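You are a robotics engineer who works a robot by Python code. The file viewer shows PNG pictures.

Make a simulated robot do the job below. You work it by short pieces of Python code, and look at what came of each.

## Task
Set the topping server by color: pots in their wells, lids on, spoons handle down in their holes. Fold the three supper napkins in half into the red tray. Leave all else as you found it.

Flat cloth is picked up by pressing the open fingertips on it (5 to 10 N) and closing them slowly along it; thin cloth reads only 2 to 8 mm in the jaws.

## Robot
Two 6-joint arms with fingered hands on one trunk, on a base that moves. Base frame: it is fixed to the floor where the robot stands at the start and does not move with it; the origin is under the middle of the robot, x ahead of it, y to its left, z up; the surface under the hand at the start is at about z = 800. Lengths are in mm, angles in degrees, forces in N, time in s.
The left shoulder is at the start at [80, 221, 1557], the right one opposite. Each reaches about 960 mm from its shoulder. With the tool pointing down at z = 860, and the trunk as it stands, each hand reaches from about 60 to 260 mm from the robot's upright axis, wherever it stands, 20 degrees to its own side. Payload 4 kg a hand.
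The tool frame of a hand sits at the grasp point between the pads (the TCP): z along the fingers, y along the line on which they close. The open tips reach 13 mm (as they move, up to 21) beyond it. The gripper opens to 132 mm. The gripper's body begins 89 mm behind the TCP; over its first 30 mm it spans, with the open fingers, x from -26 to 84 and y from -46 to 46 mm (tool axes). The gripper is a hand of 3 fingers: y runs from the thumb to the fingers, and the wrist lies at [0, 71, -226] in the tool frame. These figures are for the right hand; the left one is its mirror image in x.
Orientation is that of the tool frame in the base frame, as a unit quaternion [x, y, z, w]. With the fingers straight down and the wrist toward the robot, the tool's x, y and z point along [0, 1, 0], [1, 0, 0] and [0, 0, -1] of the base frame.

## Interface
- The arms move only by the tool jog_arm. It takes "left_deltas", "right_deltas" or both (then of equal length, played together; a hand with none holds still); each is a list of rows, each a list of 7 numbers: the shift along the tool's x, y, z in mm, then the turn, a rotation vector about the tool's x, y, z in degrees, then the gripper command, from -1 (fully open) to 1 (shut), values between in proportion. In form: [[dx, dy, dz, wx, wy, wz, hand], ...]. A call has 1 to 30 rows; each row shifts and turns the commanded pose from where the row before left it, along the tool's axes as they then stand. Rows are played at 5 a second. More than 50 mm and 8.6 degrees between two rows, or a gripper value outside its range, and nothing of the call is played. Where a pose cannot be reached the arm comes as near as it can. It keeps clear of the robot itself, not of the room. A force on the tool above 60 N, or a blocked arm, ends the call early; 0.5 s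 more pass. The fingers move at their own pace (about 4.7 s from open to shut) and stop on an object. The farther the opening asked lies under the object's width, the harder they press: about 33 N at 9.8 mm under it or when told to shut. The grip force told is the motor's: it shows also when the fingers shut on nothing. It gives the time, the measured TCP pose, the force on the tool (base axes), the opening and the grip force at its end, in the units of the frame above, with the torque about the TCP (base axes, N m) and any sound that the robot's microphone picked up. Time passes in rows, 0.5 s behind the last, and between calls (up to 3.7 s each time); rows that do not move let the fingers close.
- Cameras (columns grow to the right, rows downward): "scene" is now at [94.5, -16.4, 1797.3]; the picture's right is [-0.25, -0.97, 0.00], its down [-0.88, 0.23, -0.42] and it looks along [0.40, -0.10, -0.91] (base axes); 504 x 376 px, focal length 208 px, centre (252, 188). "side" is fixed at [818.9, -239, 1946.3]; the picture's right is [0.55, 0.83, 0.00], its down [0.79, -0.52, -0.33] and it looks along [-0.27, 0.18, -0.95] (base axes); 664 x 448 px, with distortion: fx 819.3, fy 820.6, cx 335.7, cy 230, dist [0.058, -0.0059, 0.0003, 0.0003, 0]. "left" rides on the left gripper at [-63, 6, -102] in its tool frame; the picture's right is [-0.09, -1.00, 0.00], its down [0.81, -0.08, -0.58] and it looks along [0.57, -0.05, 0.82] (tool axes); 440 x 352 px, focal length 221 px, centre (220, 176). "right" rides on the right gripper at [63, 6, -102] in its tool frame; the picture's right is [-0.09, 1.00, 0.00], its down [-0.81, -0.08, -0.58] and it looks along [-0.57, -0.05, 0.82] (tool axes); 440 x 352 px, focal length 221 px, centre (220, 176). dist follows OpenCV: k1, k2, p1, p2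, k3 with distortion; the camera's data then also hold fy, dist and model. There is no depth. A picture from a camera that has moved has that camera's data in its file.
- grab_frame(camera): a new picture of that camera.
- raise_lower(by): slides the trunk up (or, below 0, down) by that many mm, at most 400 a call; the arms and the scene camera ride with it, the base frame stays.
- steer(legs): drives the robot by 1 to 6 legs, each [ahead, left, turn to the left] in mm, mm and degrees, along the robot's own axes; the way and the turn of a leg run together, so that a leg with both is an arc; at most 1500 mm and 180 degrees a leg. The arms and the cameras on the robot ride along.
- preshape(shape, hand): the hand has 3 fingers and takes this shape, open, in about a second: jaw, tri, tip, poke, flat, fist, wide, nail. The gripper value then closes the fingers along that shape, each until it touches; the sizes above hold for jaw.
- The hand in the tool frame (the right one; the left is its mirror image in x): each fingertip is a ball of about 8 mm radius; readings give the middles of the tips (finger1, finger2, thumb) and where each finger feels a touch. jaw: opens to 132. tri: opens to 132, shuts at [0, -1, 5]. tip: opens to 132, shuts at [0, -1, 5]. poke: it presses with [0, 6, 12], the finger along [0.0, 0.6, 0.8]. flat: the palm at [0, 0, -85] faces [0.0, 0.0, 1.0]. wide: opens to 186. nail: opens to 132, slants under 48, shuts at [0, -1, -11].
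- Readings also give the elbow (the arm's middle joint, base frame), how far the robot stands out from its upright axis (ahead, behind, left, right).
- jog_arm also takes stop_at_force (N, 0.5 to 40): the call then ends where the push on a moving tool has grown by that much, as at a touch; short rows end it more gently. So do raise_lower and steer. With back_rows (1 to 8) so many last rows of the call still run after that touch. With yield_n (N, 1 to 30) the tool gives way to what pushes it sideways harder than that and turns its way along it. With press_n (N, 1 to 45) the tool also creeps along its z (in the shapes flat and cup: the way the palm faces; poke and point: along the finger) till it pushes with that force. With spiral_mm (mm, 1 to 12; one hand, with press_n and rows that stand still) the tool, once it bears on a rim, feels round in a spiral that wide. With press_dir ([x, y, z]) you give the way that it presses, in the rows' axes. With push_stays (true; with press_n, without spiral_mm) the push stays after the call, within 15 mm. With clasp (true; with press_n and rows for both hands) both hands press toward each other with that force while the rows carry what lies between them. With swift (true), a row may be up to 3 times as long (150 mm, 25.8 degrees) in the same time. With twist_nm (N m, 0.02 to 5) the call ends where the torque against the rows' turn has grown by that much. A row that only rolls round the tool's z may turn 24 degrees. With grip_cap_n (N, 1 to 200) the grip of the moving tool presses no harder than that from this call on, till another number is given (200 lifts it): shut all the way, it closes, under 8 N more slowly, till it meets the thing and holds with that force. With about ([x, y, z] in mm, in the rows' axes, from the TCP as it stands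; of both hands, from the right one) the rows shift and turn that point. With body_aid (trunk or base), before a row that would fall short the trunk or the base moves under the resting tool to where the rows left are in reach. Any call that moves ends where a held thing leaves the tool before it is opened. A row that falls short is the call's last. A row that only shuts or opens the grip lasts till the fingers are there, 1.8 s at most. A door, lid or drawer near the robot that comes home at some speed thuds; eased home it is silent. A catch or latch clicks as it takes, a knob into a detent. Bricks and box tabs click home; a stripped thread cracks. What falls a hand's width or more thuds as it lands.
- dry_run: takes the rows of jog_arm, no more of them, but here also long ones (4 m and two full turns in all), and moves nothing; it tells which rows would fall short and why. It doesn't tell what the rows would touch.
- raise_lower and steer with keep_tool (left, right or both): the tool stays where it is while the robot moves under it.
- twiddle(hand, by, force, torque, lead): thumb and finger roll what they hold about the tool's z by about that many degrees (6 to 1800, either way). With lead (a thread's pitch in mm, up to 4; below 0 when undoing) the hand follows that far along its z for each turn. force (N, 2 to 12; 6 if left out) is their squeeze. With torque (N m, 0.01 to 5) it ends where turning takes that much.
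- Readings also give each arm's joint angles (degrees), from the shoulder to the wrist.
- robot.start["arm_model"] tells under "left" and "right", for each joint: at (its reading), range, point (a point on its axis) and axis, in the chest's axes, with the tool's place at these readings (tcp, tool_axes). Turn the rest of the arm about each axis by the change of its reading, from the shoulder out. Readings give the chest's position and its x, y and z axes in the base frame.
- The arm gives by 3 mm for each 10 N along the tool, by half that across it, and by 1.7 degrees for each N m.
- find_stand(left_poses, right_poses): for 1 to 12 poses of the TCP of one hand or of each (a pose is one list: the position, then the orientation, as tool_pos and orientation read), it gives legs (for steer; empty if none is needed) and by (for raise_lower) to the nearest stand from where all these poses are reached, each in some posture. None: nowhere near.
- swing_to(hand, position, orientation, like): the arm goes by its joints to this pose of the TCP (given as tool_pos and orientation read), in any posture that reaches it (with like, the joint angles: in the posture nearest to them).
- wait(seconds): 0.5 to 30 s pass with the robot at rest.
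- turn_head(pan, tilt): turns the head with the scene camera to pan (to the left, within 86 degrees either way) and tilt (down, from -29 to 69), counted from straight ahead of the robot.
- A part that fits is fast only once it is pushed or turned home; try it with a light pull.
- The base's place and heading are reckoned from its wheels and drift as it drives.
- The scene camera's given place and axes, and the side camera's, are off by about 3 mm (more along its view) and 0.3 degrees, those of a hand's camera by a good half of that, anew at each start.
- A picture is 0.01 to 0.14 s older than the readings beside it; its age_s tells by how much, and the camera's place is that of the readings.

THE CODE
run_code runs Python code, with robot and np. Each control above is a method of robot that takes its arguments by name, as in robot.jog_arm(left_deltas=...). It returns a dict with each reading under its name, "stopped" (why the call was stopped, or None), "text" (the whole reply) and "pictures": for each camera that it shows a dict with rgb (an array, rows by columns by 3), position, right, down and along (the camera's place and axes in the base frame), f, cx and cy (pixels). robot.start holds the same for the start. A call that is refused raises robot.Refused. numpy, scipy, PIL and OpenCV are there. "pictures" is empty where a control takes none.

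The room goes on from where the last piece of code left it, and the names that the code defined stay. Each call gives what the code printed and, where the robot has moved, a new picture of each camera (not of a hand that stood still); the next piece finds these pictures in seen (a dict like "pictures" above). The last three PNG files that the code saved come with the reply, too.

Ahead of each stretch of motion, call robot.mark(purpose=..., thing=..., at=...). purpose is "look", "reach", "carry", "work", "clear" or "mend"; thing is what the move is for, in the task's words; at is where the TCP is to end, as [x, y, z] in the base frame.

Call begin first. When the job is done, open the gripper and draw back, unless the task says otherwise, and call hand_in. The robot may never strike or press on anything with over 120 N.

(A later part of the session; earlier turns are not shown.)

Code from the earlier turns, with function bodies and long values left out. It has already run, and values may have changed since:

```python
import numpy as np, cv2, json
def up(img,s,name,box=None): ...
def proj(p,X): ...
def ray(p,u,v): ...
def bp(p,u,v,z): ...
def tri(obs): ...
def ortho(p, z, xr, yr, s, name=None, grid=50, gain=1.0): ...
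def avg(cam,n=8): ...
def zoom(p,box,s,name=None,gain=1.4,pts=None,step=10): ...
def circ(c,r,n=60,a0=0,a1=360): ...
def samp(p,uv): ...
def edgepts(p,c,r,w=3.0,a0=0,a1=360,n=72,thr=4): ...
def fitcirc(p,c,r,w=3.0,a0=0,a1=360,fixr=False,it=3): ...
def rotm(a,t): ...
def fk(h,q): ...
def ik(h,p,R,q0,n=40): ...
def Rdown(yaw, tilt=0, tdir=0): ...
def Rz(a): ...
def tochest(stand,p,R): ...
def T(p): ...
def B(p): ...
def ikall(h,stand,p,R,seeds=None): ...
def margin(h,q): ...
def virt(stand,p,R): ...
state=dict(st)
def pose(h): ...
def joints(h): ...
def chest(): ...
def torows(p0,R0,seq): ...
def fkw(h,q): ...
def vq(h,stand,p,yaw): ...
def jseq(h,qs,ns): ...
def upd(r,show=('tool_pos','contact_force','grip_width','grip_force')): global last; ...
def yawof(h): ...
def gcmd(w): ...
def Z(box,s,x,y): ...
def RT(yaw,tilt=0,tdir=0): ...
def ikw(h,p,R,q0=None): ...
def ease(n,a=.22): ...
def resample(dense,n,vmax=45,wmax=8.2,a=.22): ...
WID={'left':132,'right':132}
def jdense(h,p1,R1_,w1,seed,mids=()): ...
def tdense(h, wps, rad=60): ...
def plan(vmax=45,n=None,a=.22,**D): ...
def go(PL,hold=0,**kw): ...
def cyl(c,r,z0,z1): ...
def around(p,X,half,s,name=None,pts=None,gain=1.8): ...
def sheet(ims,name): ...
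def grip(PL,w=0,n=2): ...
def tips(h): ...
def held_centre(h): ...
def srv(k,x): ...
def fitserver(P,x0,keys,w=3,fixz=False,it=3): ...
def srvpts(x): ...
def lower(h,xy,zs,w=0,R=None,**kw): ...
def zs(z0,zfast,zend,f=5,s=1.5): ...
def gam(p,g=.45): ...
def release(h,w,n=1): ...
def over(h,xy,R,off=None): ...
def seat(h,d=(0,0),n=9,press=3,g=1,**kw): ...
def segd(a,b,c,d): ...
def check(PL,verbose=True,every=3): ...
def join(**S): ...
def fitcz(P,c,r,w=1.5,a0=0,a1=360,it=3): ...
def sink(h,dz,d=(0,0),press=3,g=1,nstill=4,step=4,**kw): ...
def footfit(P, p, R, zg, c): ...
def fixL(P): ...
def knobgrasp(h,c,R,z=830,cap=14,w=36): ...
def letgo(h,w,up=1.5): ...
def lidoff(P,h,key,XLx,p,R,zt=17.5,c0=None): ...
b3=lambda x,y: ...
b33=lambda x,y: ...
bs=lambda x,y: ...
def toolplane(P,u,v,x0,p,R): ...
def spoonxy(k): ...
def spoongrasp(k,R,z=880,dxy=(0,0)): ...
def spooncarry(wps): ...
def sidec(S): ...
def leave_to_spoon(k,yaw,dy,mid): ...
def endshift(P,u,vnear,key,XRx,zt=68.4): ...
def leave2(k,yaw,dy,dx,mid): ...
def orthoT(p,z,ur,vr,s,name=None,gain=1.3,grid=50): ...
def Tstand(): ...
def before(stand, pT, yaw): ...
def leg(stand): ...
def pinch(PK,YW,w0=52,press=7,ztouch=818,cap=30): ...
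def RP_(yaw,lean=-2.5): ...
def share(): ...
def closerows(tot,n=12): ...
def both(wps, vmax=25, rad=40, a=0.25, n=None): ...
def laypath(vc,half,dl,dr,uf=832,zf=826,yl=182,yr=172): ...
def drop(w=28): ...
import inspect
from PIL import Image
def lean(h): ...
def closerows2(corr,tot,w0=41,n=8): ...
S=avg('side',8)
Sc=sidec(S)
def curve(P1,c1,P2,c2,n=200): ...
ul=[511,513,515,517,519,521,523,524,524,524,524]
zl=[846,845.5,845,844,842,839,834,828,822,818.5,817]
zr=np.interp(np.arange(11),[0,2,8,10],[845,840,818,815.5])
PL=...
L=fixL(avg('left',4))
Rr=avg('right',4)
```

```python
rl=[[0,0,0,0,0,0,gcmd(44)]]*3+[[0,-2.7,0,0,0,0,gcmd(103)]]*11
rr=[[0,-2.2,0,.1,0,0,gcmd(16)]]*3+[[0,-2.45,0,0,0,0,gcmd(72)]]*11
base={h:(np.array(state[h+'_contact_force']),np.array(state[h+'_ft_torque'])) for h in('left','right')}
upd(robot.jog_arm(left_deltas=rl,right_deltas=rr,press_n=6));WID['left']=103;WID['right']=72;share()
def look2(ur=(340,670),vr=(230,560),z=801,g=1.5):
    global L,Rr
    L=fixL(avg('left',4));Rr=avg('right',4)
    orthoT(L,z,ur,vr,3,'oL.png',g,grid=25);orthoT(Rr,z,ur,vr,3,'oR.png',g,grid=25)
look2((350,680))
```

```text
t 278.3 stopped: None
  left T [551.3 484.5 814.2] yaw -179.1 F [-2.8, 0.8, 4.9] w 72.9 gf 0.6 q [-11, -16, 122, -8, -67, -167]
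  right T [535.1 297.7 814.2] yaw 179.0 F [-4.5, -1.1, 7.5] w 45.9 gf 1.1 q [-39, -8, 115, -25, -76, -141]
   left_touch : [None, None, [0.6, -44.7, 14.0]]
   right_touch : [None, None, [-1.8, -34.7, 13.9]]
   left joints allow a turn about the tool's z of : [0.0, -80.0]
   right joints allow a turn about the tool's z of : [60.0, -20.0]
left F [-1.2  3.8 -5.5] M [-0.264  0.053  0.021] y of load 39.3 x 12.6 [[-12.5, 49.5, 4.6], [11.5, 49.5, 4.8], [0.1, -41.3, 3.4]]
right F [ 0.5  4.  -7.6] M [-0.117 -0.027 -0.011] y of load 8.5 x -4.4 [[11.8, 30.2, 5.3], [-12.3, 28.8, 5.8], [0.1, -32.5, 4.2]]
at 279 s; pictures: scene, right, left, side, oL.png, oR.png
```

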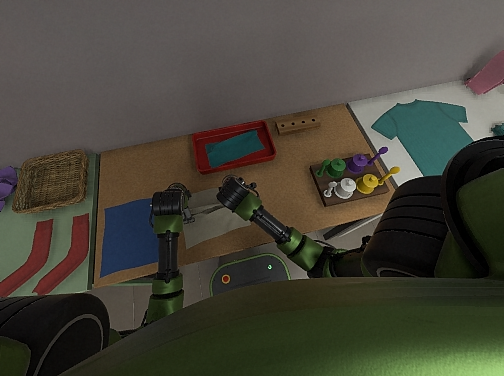

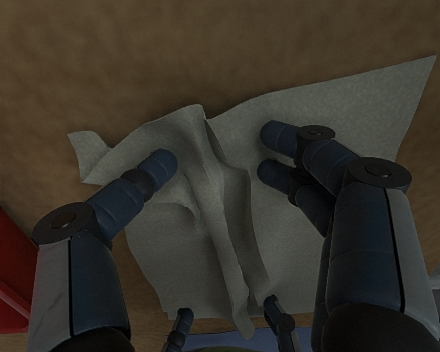

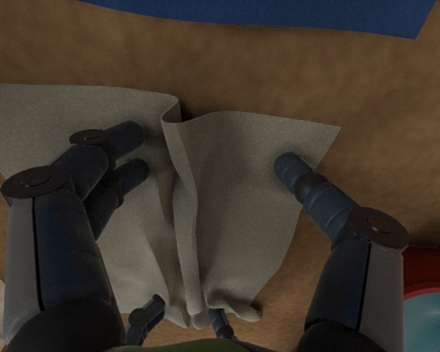

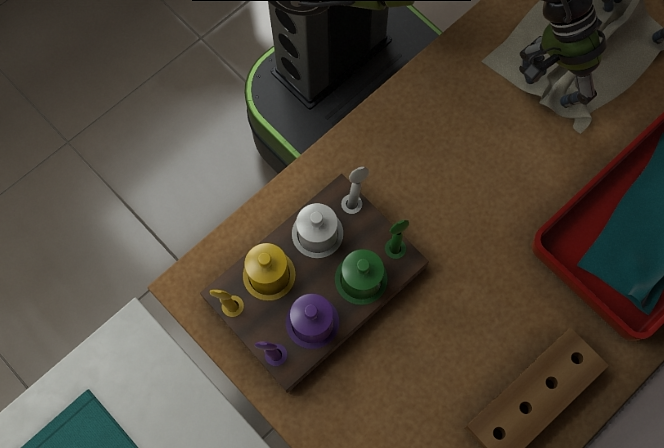

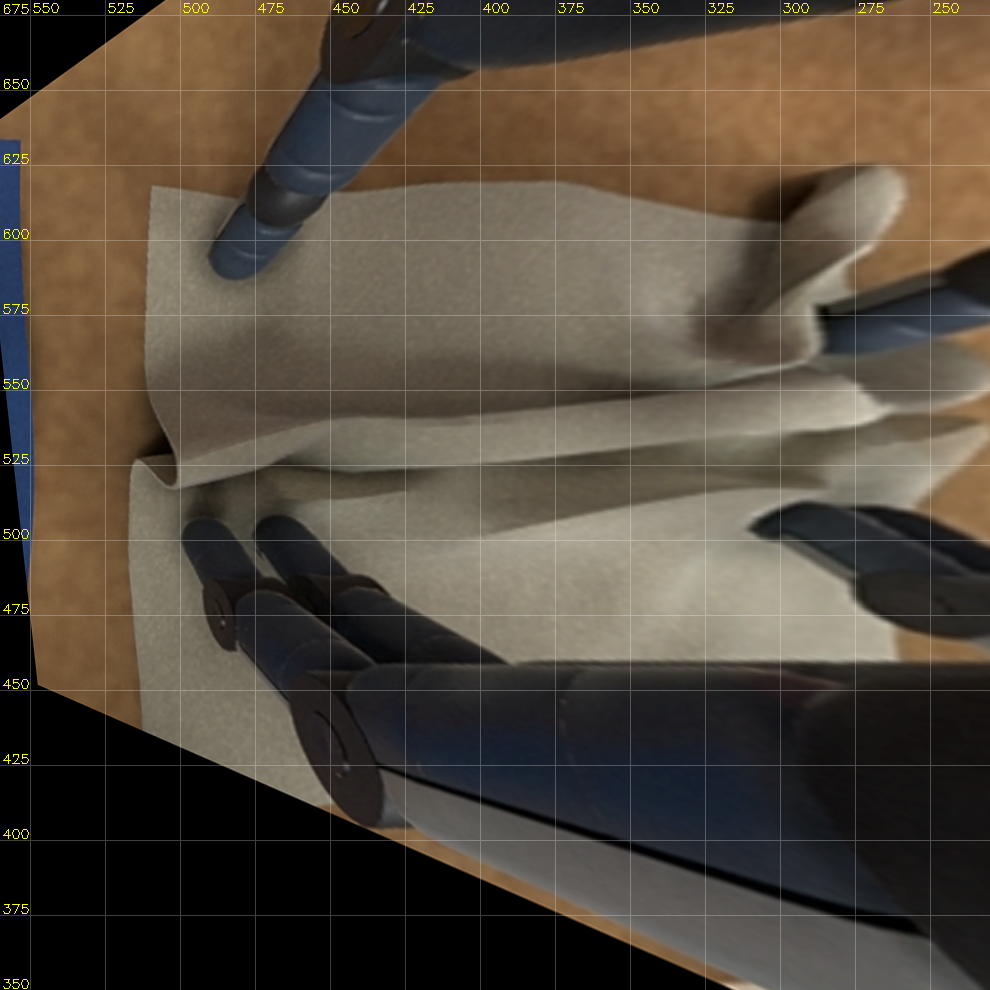

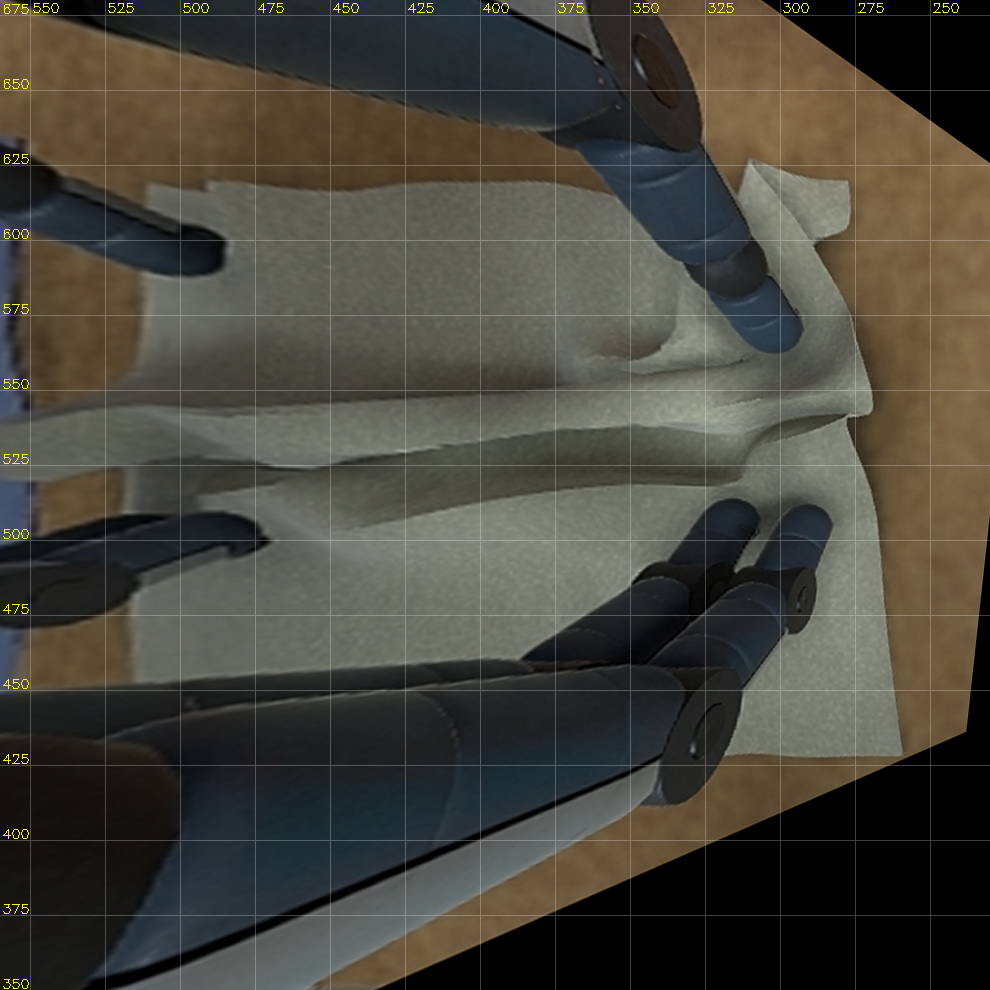

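```python
r=robot.grab_frame(camera='left')
print({k:v for k,v in r.items() if k not in('pictures','text')})
for h in('left','right'): print(h,[j['range'] for j in robot.start['arm_model'][h]['joints']] if 'joints' in robot.start['arm_model'][h] else robot.start['arm_model'][h].keys())
WID['left']=76;WID['right']=48
PL=both([{'left':((551,484.5,858),RP_(181,-.5),70),'right':((535,297.7,860),RP_(179,-.5),46)},
         {'left':((432,492,866),RP_(183,-.5),38),'right':((450,279,866),RP_(179,-.5),38)}],vmax=28,rad=25)
check(PL)
```

```text
{'stopped': None, 'taken': ''}
left dict_keys(['at', 'range', 'point', 'axis', 'slides', 'tcp', 'tool_axes'])
right dict_keys(['at', 'range', 'point', 'axis', 'slides', 'tcp', 'tool_axes'])
l 0 [551. 484. 821.] tilt 1 q [-11, -15, 122, -8, -69, -167] e 0.1 umax 605 elb [151. 550. 983.]
l 3 [509. 487. 861.] tilt 0 q [-13, -20, 133, -10, -74, -166] e 0.0 umax 560 elb [119. 559. 990.]
l 6 [438. 492. 866.] tilt 1 q [-17, -33, 141, -13, -72, -160] e 0.0 umax 489 elb [  49.  588. 1018.]
l 7 [432. 492. 866.] tilt 1 q [-18, -34, 142, -14, -71, -159] e 0.1 umax 482 elb [  43.  592. 1021.]
left rows 8 max 25.9 0.4 margin 4.1
r 0 [535. 298. 819.] tilt 1 q [-38, -7, 115, -24, -77, -142] e 0.0 umax 586 elb [204.  90. 978.]
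r 3 [511. 292. 862.] tilt 1 q [-41, -9, 124, -25, -84, -143] e 0.0 umax 561 elb [194.  81. 979.]
r 6 [455. 280. 866.] tilt 1 q [-47, -17, 131, -28, -86, -137] e 0.0 umax 506 elb [162.  43. 985.]
r 7 [450. 279. 866.] tilt 1 q [-47, -18, 132, -28, -86, -137] e 0.1 umax 501 elb [160.  39. 986.]
right rows 8 max 20.8 0.2 margin 15.2
arm-arm axis distance 184
every row is in reach
at 279 s; pictures: scene, side
```

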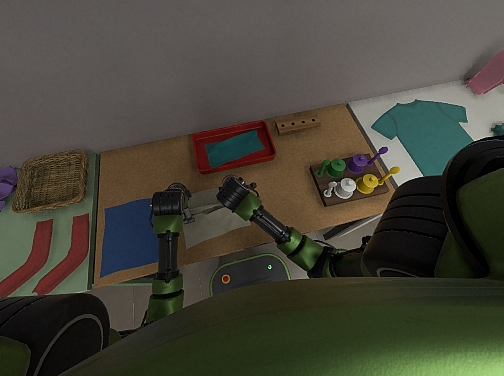

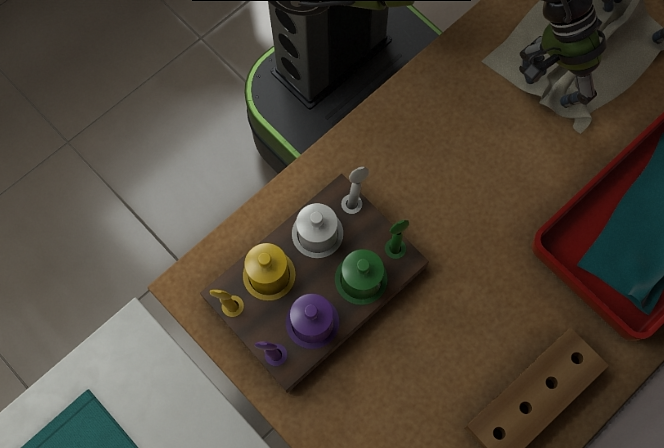

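```python
print(robot.start['arm_model']['left']['range'],robot.start['arm_model']['right']['range'])
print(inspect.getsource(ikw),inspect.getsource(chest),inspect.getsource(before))
def keys(K,half=108,yl=183,yr=175):
    for h,sg,y in(('left',1,yl),('right',-1,yr)):
        q=joints(h)
        for u,v,z,ln in K:
            p=B((u,v+sg*half,z));R=RP_(y,ln);q,e=ikw(h,p,R,q);c,M=chest();pts=c+fk(h,q)[2]@M.T
            print(h[0],(u,v,z,ln),'toolz',T(R[:,2]).round(2),'q',q.round().astype(int).tolist(),'e',round(e,1),'mg',round(margin(h,q),1),'wrist',T(pts[4]).round(),'elb',T(pts[2]).round())
keys([(425,385,815,0),(470,380,920,0),(560,330,1040,15),(640,270,1090,25),(715,249,1075,25),(790,249,1010,20),(855,249,950,12),(800,249,915,5),(742,249,838,0)])
```

```text
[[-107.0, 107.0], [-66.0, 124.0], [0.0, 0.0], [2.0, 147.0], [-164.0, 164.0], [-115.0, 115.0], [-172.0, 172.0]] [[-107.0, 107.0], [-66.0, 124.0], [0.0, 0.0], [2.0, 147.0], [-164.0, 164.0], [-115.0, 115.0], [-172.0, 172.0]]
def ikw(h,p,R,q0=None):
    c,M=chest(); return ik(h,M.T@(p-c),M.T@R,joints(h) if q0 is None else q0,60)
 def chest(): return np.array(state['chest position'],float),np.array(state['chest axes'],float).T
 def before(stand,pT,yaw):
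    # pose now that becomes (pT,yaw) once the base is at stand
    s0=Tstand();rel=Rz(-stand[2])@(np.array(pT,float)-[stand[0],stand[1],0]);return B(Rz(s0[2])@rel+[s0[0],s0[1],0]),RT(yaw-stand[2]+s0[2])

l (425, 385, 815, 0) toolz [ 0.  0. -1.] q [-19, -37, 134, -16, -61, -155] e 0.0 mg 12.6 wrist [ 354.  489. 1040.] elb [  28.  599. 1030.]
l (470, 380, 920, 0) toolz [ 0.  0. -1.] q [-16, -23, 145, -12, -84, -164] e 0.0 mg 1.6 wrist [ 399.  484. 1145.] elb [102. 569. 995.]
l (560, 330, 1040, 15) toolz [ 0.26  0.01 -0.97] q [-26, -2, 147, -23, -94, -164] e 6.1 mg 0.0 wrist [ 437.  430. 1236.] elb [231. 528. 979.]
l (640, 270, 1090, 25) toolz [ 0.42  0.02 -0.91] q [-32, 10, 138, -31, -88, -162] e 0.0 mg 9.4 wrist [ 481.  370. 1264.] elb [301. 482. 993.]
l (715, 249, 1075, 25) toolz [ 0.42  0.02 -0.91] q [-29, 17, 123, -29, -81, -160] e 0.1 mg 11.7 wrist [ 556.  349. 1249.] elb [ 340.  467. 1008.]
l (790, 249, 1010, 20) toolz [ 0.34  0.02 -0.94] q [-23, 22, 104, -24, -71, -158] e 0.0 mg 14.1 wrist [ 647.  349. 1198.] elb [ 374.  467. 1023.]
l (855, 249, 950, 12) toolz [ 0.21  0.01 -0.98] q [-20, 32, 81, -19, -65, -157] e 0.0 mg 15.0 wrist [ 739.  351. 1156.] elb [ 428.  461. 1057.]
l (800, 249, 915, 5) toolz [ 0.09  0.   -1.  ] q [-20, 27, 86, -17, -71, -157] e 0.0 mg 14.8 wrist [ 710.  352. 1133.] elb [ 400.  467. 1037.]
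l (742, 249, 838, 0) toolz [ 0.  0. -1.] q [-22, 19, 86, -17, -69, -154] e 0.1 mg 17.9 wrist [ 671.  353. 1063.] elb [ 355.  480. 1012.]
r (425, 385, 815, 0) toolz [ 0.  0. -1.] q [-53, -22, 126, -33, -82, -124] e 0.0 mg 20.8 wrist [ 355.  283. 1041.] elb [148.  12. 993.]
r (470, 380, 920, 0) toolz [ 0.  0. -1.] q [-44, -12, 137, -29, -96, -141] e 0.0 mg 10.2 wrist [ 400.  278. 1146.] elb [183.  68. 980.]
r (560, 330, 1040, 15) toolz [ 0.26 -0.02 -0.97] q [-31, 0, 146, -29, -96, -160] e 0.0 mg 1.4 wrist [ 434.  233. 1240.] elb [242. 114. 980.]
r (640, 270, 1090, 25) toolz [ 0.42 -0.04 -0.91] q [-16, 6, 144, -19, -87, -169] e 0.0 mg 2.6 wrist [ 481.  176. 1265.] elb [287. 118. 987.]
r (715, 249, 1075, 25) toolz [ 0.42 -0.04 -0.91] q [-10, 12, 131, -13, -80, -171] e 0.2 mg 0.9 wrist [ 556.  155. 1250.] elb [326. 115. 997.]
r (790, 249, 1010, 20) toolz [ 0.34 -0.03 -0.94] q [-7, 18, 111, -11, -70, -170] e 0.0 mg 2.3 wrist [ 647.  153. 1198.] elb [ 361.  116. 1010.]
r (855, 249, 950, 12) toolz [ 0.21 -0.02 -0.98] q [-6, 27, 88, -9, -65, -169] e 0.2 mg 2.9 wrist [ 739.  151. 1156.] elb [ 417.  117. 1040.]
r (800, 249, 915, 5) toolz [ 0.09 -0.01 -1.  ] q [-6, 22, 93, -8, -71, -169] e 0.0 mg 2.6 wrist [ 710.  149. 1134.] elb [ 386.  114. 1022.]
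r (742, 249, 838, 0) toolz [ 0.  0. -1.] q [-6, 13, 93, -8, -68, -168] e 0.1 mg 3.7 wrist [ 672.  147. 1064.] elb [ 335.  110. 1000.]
at 279 s; pictures: none, as the robot has not moved
```

```python
robot.mark(purpose='mend',thing='beige supper napkin (take it by its near edge)',at=B((428,492,815)).tolist())
PL=both([{'left':((551,484.5,858),RP_(181,-.5),70),'right':((535,297.7,860),RP_(179,-.5),46)},
         {'left':((432,492,858),RP_(183,-.5),38),'right':((450,279,858),RP_(179,-.5),38)}],vmax=24,rad=22)
go(PL);look2((330,660),(220,550));print(state['left_fingertips'],state['right_fingertips'])
```

```text
t 282.0 stopped: None
  left T [433.9 491.2 855.5] yaw -177.2 F [1.2, 0.5, -0.5] w 38.5 gf 0.1 q [-18, -35, 141, -14, -68, -158]
  right T [451.7 279.  854.3] yaw 179.0 F [-0.2, 0.0, -0.4] w 39.5 gf 0.1 q [-48, -18, 131, -29, -84, -135]
   left joints allow a turn about the tool's z of : [10.0, -70.0]
   right joints allow a turn about the tool's z of : [50.0, -30.0]
[[-12.3, 27.8, 5.3], [12.4, 27.4, 5.0], [-0.1, -28.6, 4.0]] [[12.5, 26.8, 4.7], [-12.0, 26.3, 4.7], [-0.3, -27.2, 3.1]]
at 282 s; pictures: scene, right, left, side, oL.png, oR.png
```

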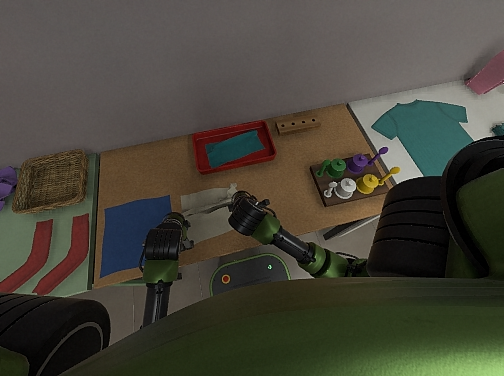

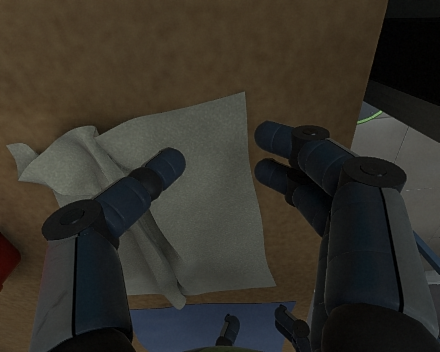

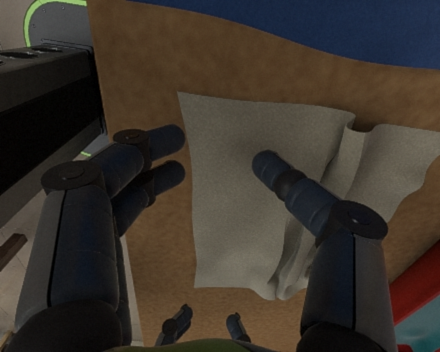

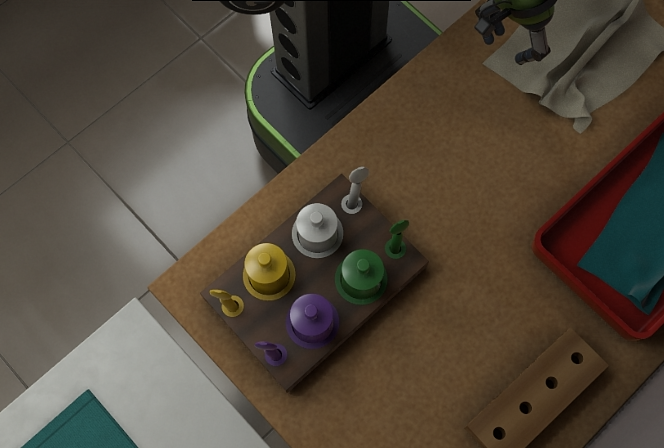

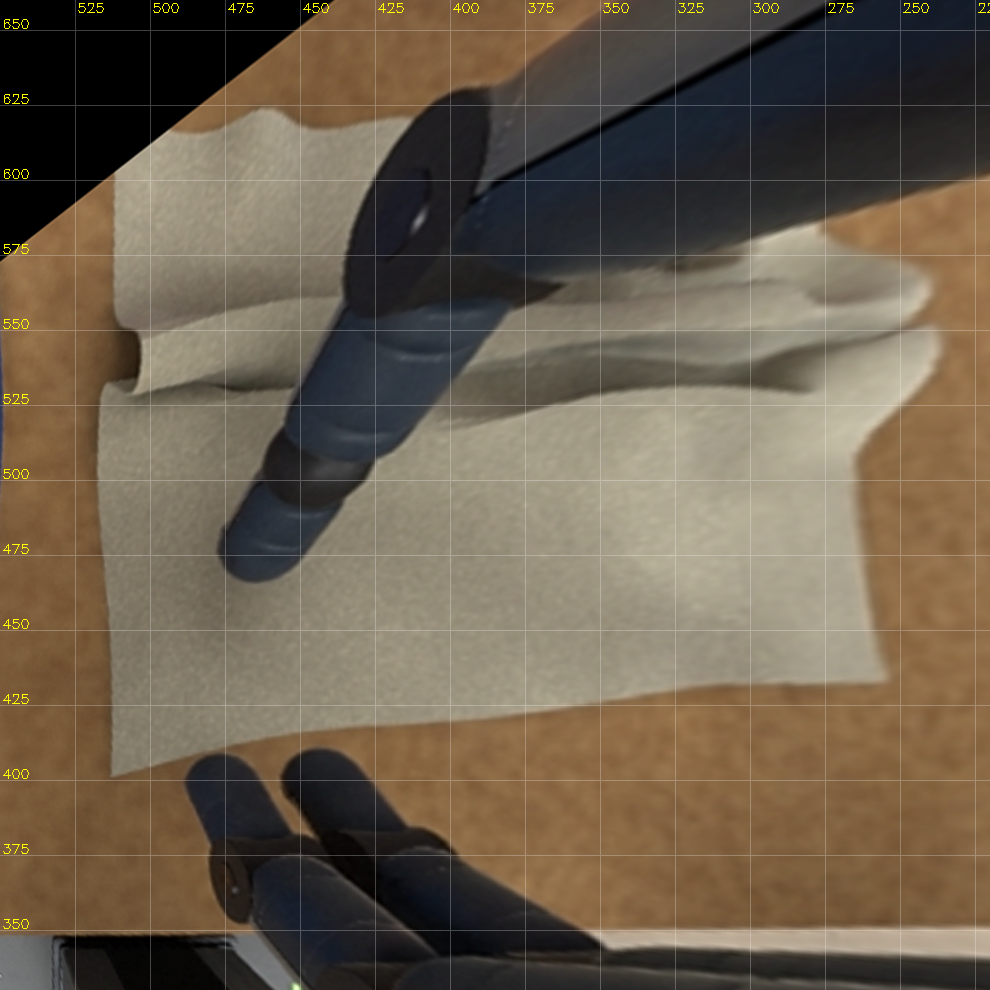

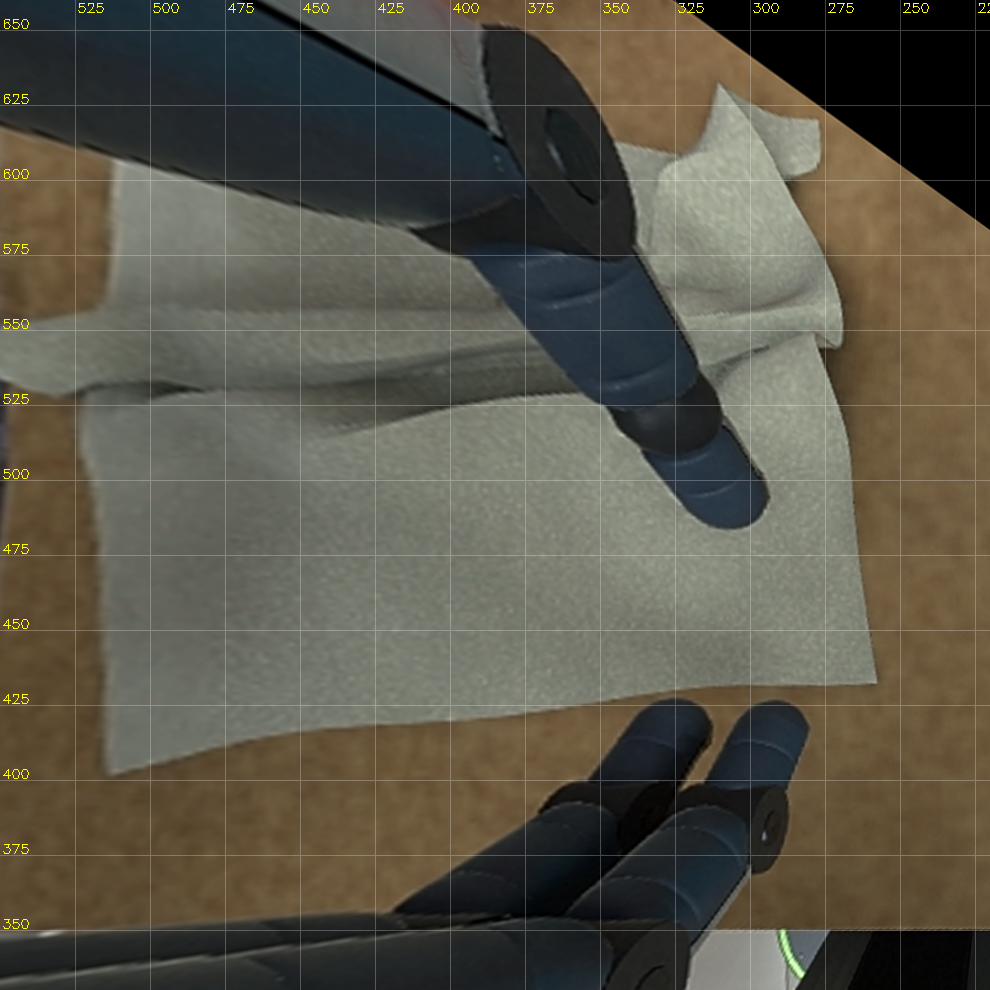

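```python
PL=both([{'left':((427,493,818),RP_(188,-.2),38),'right':((453,281,818),RP_(179,-.4),38)}],vmax=13,a=.3)
go(PL)
base={h:(np.array(state[h+'_contact_force']),np.array(state[h+'_ft_torque'])) for h in('left','right')}
rows=[[0,0,0,0,0,0,gcmd(38)]]*6
upd(robot.jog_arm(left_deltas=rows,right_deltas=rows,press_n=9));share();print(lean('left'),lean('right'));look2((330,660),(220,550))
```

```text
t 283.5 stopped: None
  left T [427.2 493.2 818.1] yaw -171.7 F [0.5, 0.8, -0.6] w 38.6 gf 0.2 q [-20, -36, 135, -20, -64, -148]
  right T [453.5 280.9 817.7] yaw 179.0 F [-0.5, 0.2, -0.6] w 39.5 gf 0.0 q [-48, -19, 125, -29, -79, -132]
   left joints allow a turn about the tool's z of : [10.0, -70.0]
   right joints allow a turn about the tool's z of : [50.0, -30.0]
t 285.0 stopped: None
  left T [427.9 493.2 814.7] yaw -171.7 F [0.8, 0.2, 7.8] w 38.2 gf 0.0 q [-20, -37, 134, -20, -63, -148]
  right T [453.1 281.3 814.6] yaw 179.0 F [-0.6, 0.9, 9.5] w 38.1 gf 0.1 q [-48, -20, 125, -30, -78, -131]
   left_mean force : [0.39, 1.48, 7.26]
   right_mean force : [-0.15, 0.09, 6.99]
   right_touch : [[12.5, 26.6, 15.2], None, None]
   left joints allow a turn about the tool's z of : [10.0, -70.0]
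   right joints allow a turn about the tool's z of : [50.0, -30.0]
left F [ 0.7 -0.1 -8.4] M [ 0.319 -0.044  0.042] y of load -37.7 x -6.4 [[-12.3, 27.8, 5.3], [12.4, 27.4, 5.0], [-0.1, -28.6, 4.0]]
right F [ -0.7  -0.  -10.1] M [ 0.147 -0.039 -0.001] y of load -14.6 x -2.9 [[12.5, 26.8, 4.7], [-12.0, 26.3, 4.7], [-0.3, -27.2, 3.1]]
(-0.27, 0.37) (-0.1, -0.24)
at 285 s; pictures: scene, right, left, side, oL.png, oR.png
```

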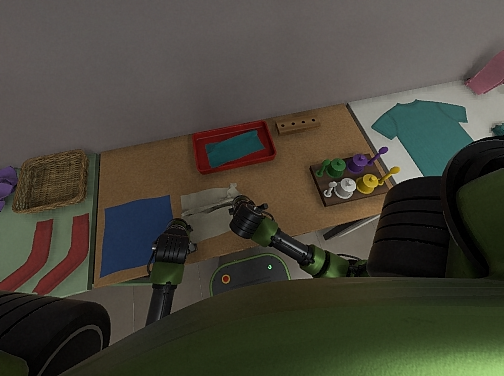

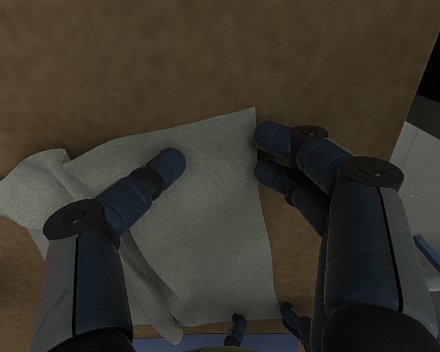

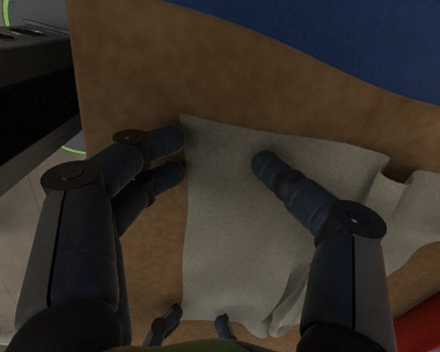

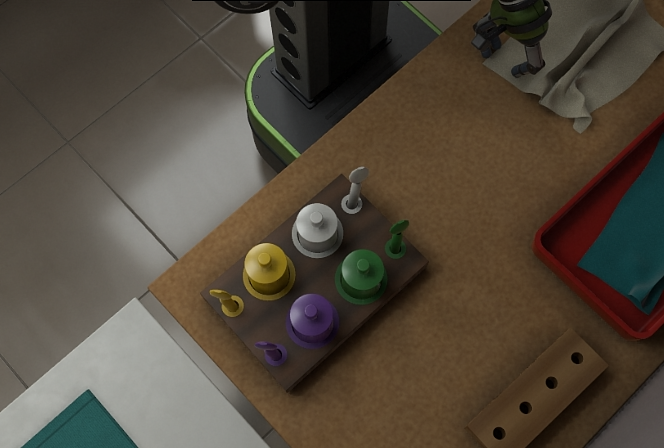

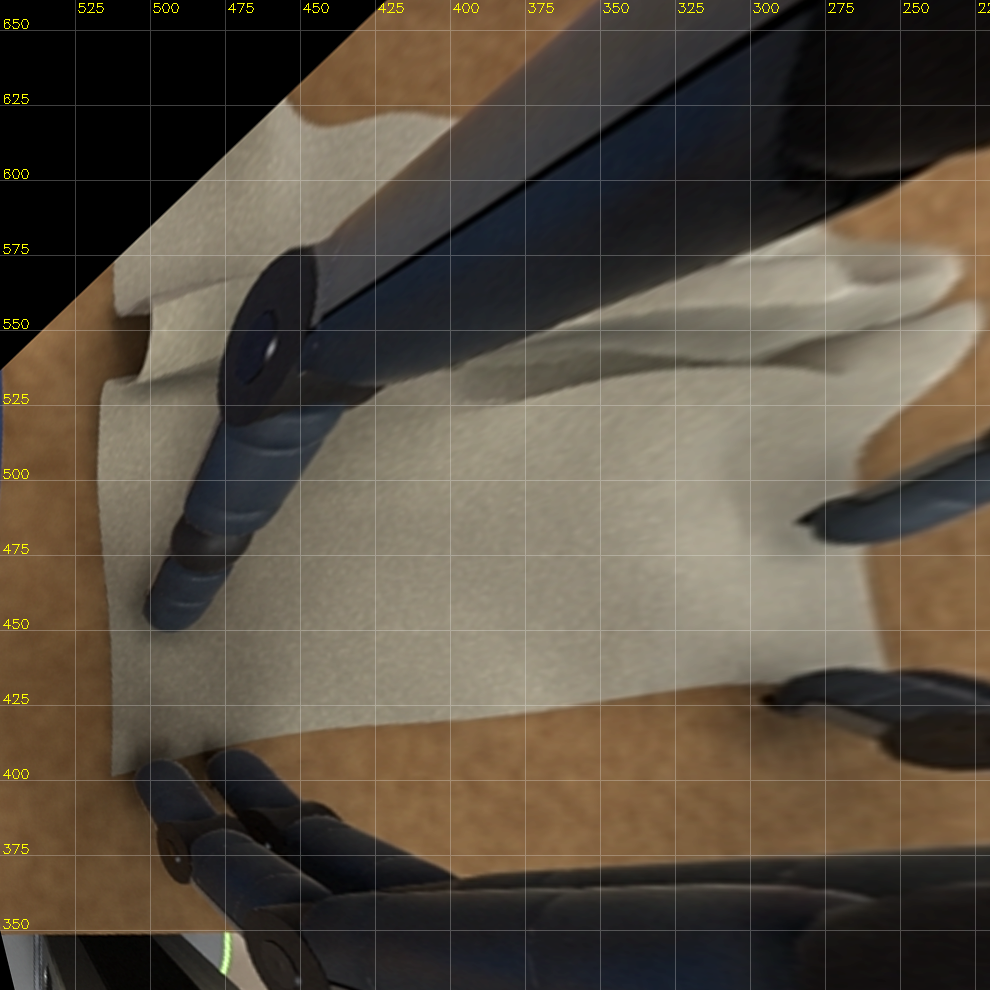

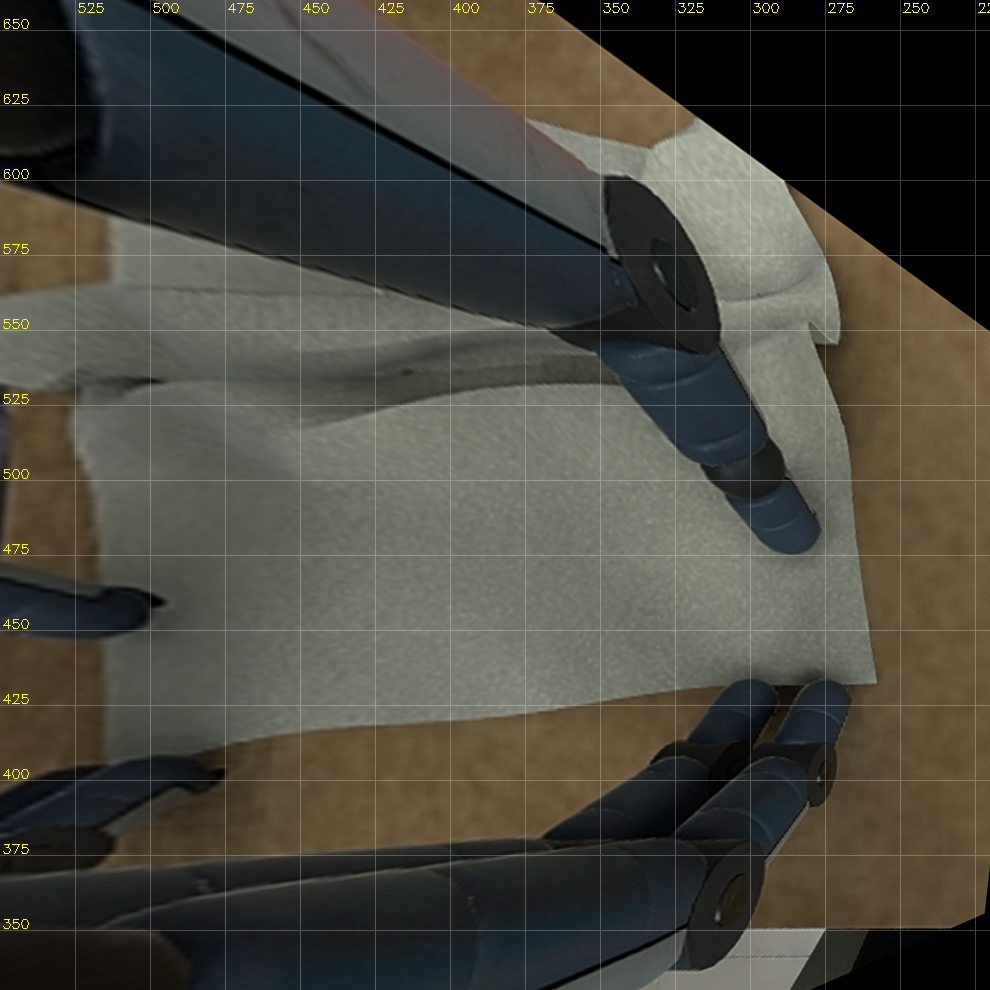

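```python
g=gcmd(38)
upd(robot.jog_arm(left_deltas=[[0,0,0,.7,0,0,g]]*2+[[0,0,0,0,0,0,g]]*2,right_deltas=[[0,0,0,.15,0,0,g]]*2+[[0,0,0,0,0,0,g]]*2,press_n=9));share();print(lean('left'),lean('right'))
```

```text
t 286.1 stopped: None
  left T [427.  493.  814.7] yaw -171.6 F [-0.3, 1.0, 9.2] w 37.9 gf 0.1 q [-22, -37, 134, -22, -62, -146]
  right T [453.  281.3 814.8] yaw 179.0 F [-1.1, 0.6, 8.5] w 38.6 gf 0.0 q [-48, -20, 125, -30, -78, -131]
   left_mean force : [-0.07, 0.48, 8.84]
   left_touch : [[-12.7, 26.2, 14.5], [10.6, 25.4, 13.7], None]
   right_mean force : [-0.58, 0.65, 8.91]
   left joints allow a turn about the tool's z of : [10.0, -70.0]
   right joints allow a turn about the tool's z of : [50.0, -30.0]
left F [-0.4  0.5 -9.8] M [-0.159 -0.125  0.023] y of load 15.6 x -12.2 [[-12.3, 27.8, 5.3], [12.4, 27.4, 5.0], [-0.1, -28.6, 4.0]]
right F [-0.5  0.5 -9.1] M [ 0.286 -0.018 -0.001] y of load -32.1 x -1.2 [[11.2, 27.6, 4.8], [-12.0, 26.3, 4.7], [-0.3, -27.2, 3.1]]
(-1.44, 0.23) (-0.19, -0.31)
at 286 s; pictures: scene, side
```

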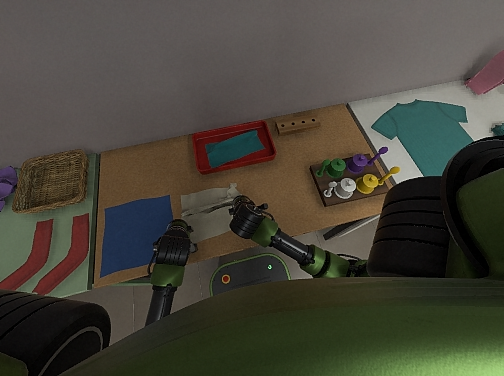

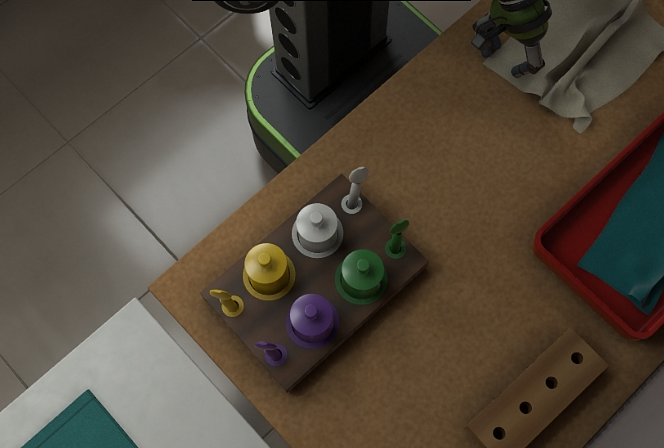

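```python
robot.mark(purpose='work',thing='beige supper napkin (pinch its edge)',at=B((427,493,815)).tolist())
upd(robot.jog_arm(left_deltas=[[0,0,0,-.4,0,0,1]]+[[0,0,0,0,0,0,1]]*3,right_deltas=[[0,0,0,.5,0,0,1]]+[[0,0,0,0,0,0,1]]*3,press_n=9,grip_cap_n=30));WID['left']=WID['right']=0
share();look2((330,660),(220,550))
```

```text
t 287.5 stopped: None
  left T [425.9 492.7 815.7] yaw -171.7 F [-0.4, 0.2, 10.6] w 11.8 gf 10.0 q [-22, -37, 135, -22, -63, -146]
  right T [451.2 281.2 814.5] yaw 178.9 F [-3.8, 0.1, 9.7] w 28.1 gf 0.0 q [-48, -20, 125, -30, -78, -131]
   left_mean force : [-1.06, -0.42, 9.17]
   left_touch : [None, [11.8, 15.1, 15.8], None]
   right_mean force : [-1.89, 0.48, 9.02]
   right_touch : [[12.5, 21.2, 14.9], None, None]
   left joints allow a turn about the tool's z of : [10.0, -70.0]
   right joints allow a turn about the tool's z of : [50.0, -30.0]
left F [  0.3   0.9 -11.2] M [-0.295 -0.094  0.062] y of load 25.3 x -8.7 [[-11.7, 19.6, 5.4], [12.4, 15.6, 6.3], [0.2, -13.2, 5.8]]
right F [ -0.4   3.3 -10.3] M [-0.242  0.065  0.061] y of load 19.4 x 6.9 [[12.2, 22.0, 4.8], [-11.8, 10.9, 5.2], [-0.3, -27.2, 3.1]]
at 290 s; pictures: scene, right, left, side, oL.png, oR.png
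```

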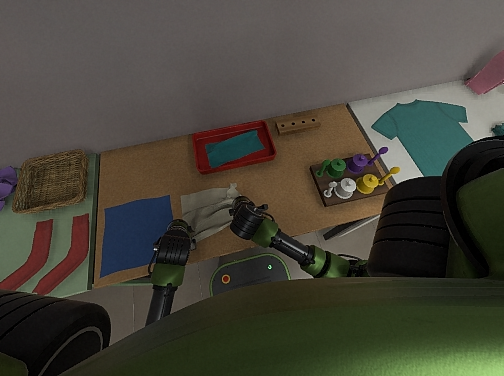

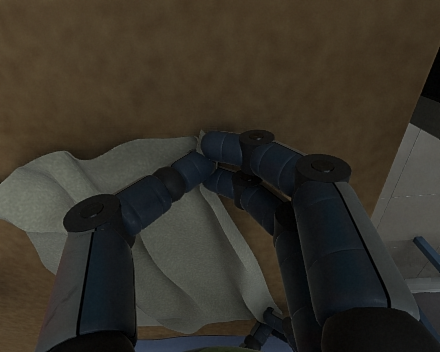

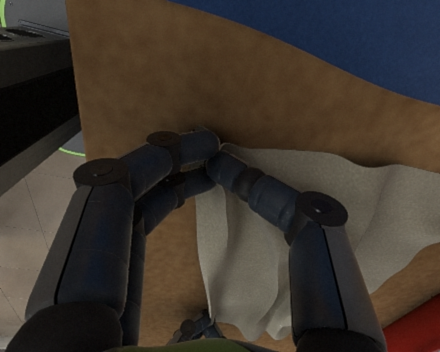

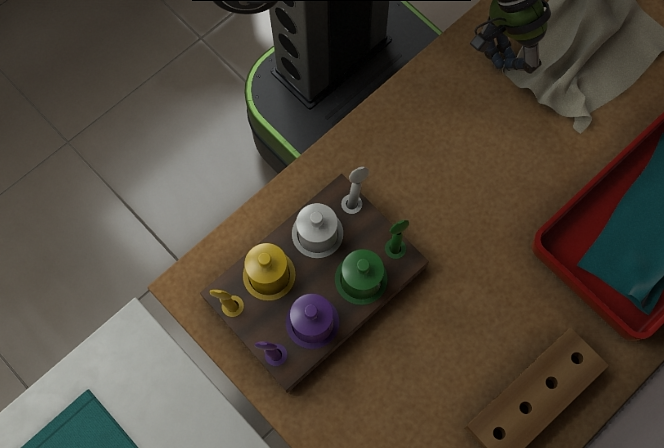

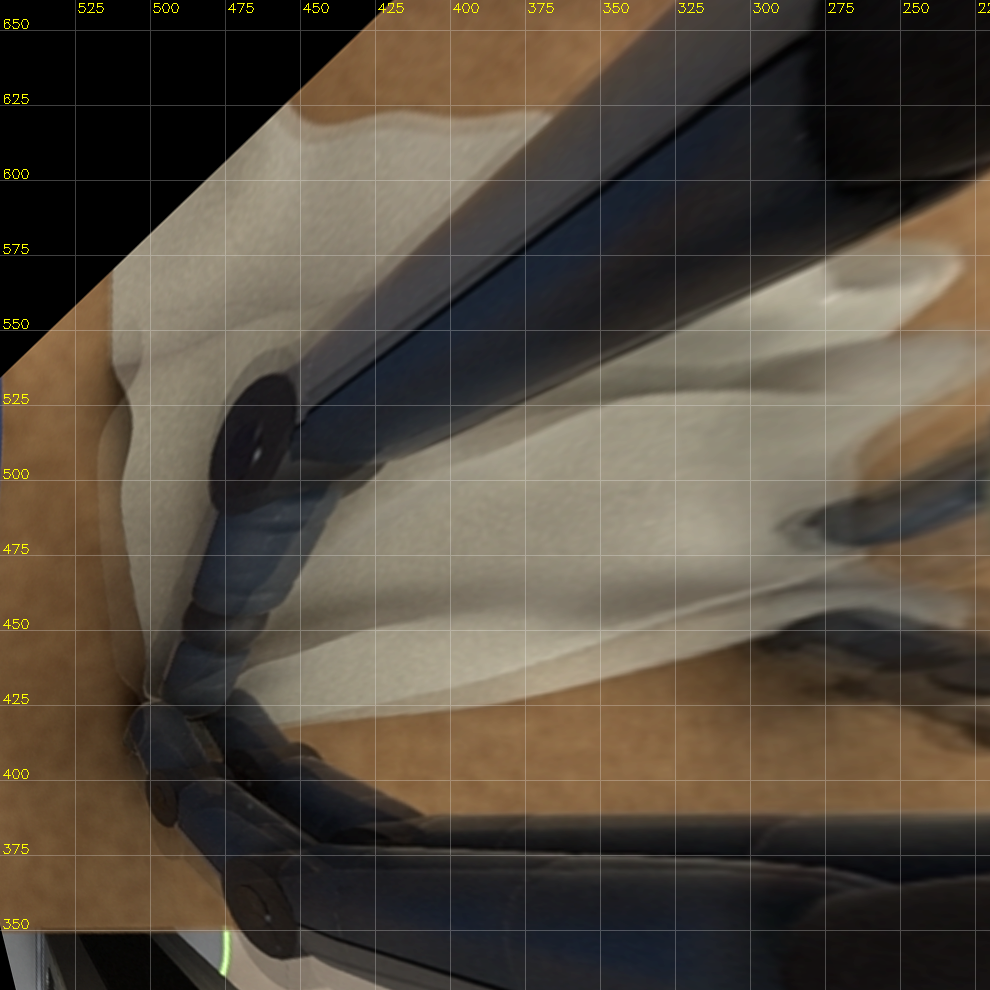

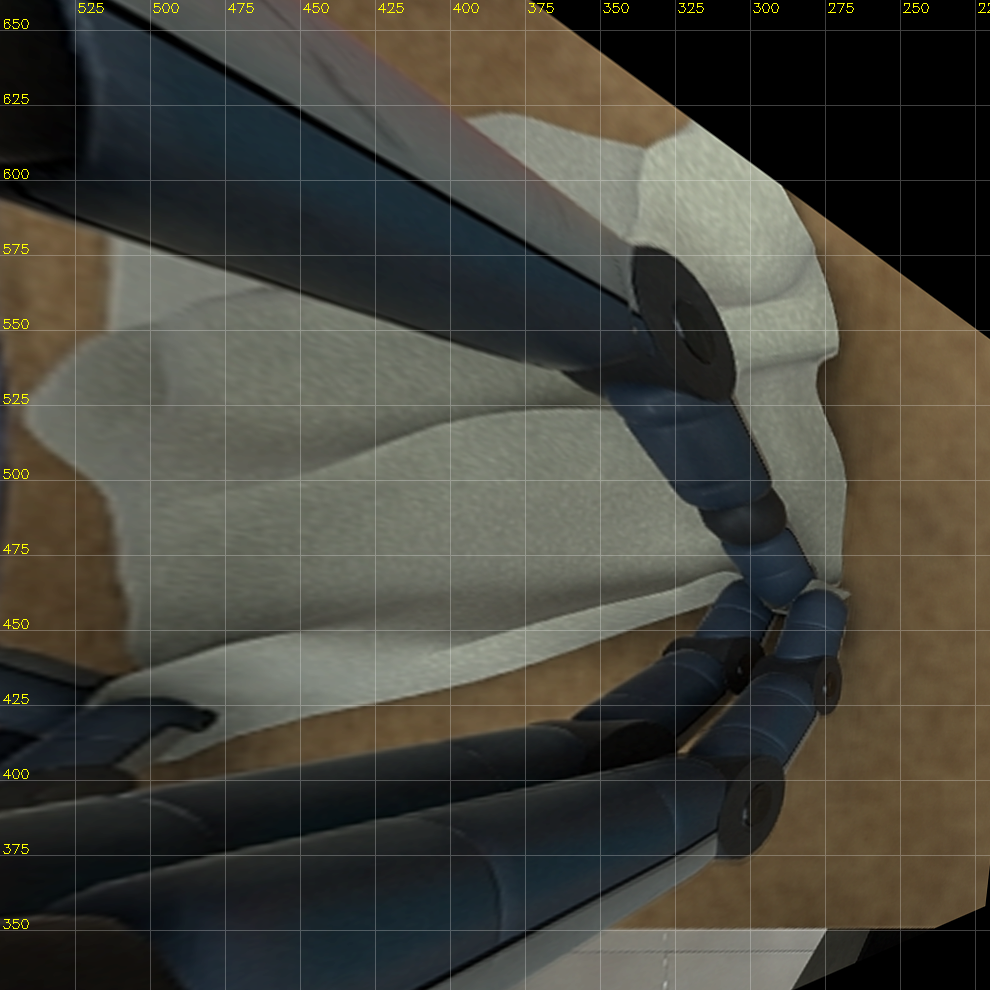

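```python
robot.mark(purpose='carry',thing='beige supper napkin',at=B((742,355,838)).tolist())
PL=both([{'left':((430,492.5,835),188),'right':((453,281,835),179)},{'left':((448,491,868),187),'right':((462,280,868),179)}],vmax=11,a=.3,rad=10)
go(PL);print(state['left_fingertips'],state['right_fingertips'])
def hands(g=1.6,name='h.png'):
    global L,Rr
    L=fixL(avg('left',4));Rr=avg('right',4);W_=Image.new('RGB',(1760,704))
    for i,P in enumerate((L,Rr)): W_.paste(Image.fromarray(np.clip(P['rgb']*g,0,255).astype(np.uint8)).resize((880,704),Image.LANCZOS),(880*i,0))
    W_.save(name)
hands()
```

```text
t 292.7 stopped: None
  left T [449.4 491.8 862.9] yaw -173.2 F [1.0, 0.3, -1.2] w 8.8 gf 29.7 q [-18, -32, 140, -16, -72, -155]
  right T [463.6 280.3 863.9] yaw 179.0 F [-0.5, -0.1, -0.7] w 8.3 gf 29.6 q [-47, -17, 131, -29, -85, -137]
   left joints allow a turn about the tool's z of : [10.0, -60.0]
   right joints allow a turn about the tool's z of : [40.0, -30.0]
[[-11.5, 9.4, 1.2], [11.6, 6.3, 2.9], [0.4, -1.8, -1.2]] [[11.7, -1.2, -0.7], [-12.8, -3.5, 2.7], [-0.3, -12.6, 0.7]]
at 295 s; pictures: scene, right, left, side, h.png
```

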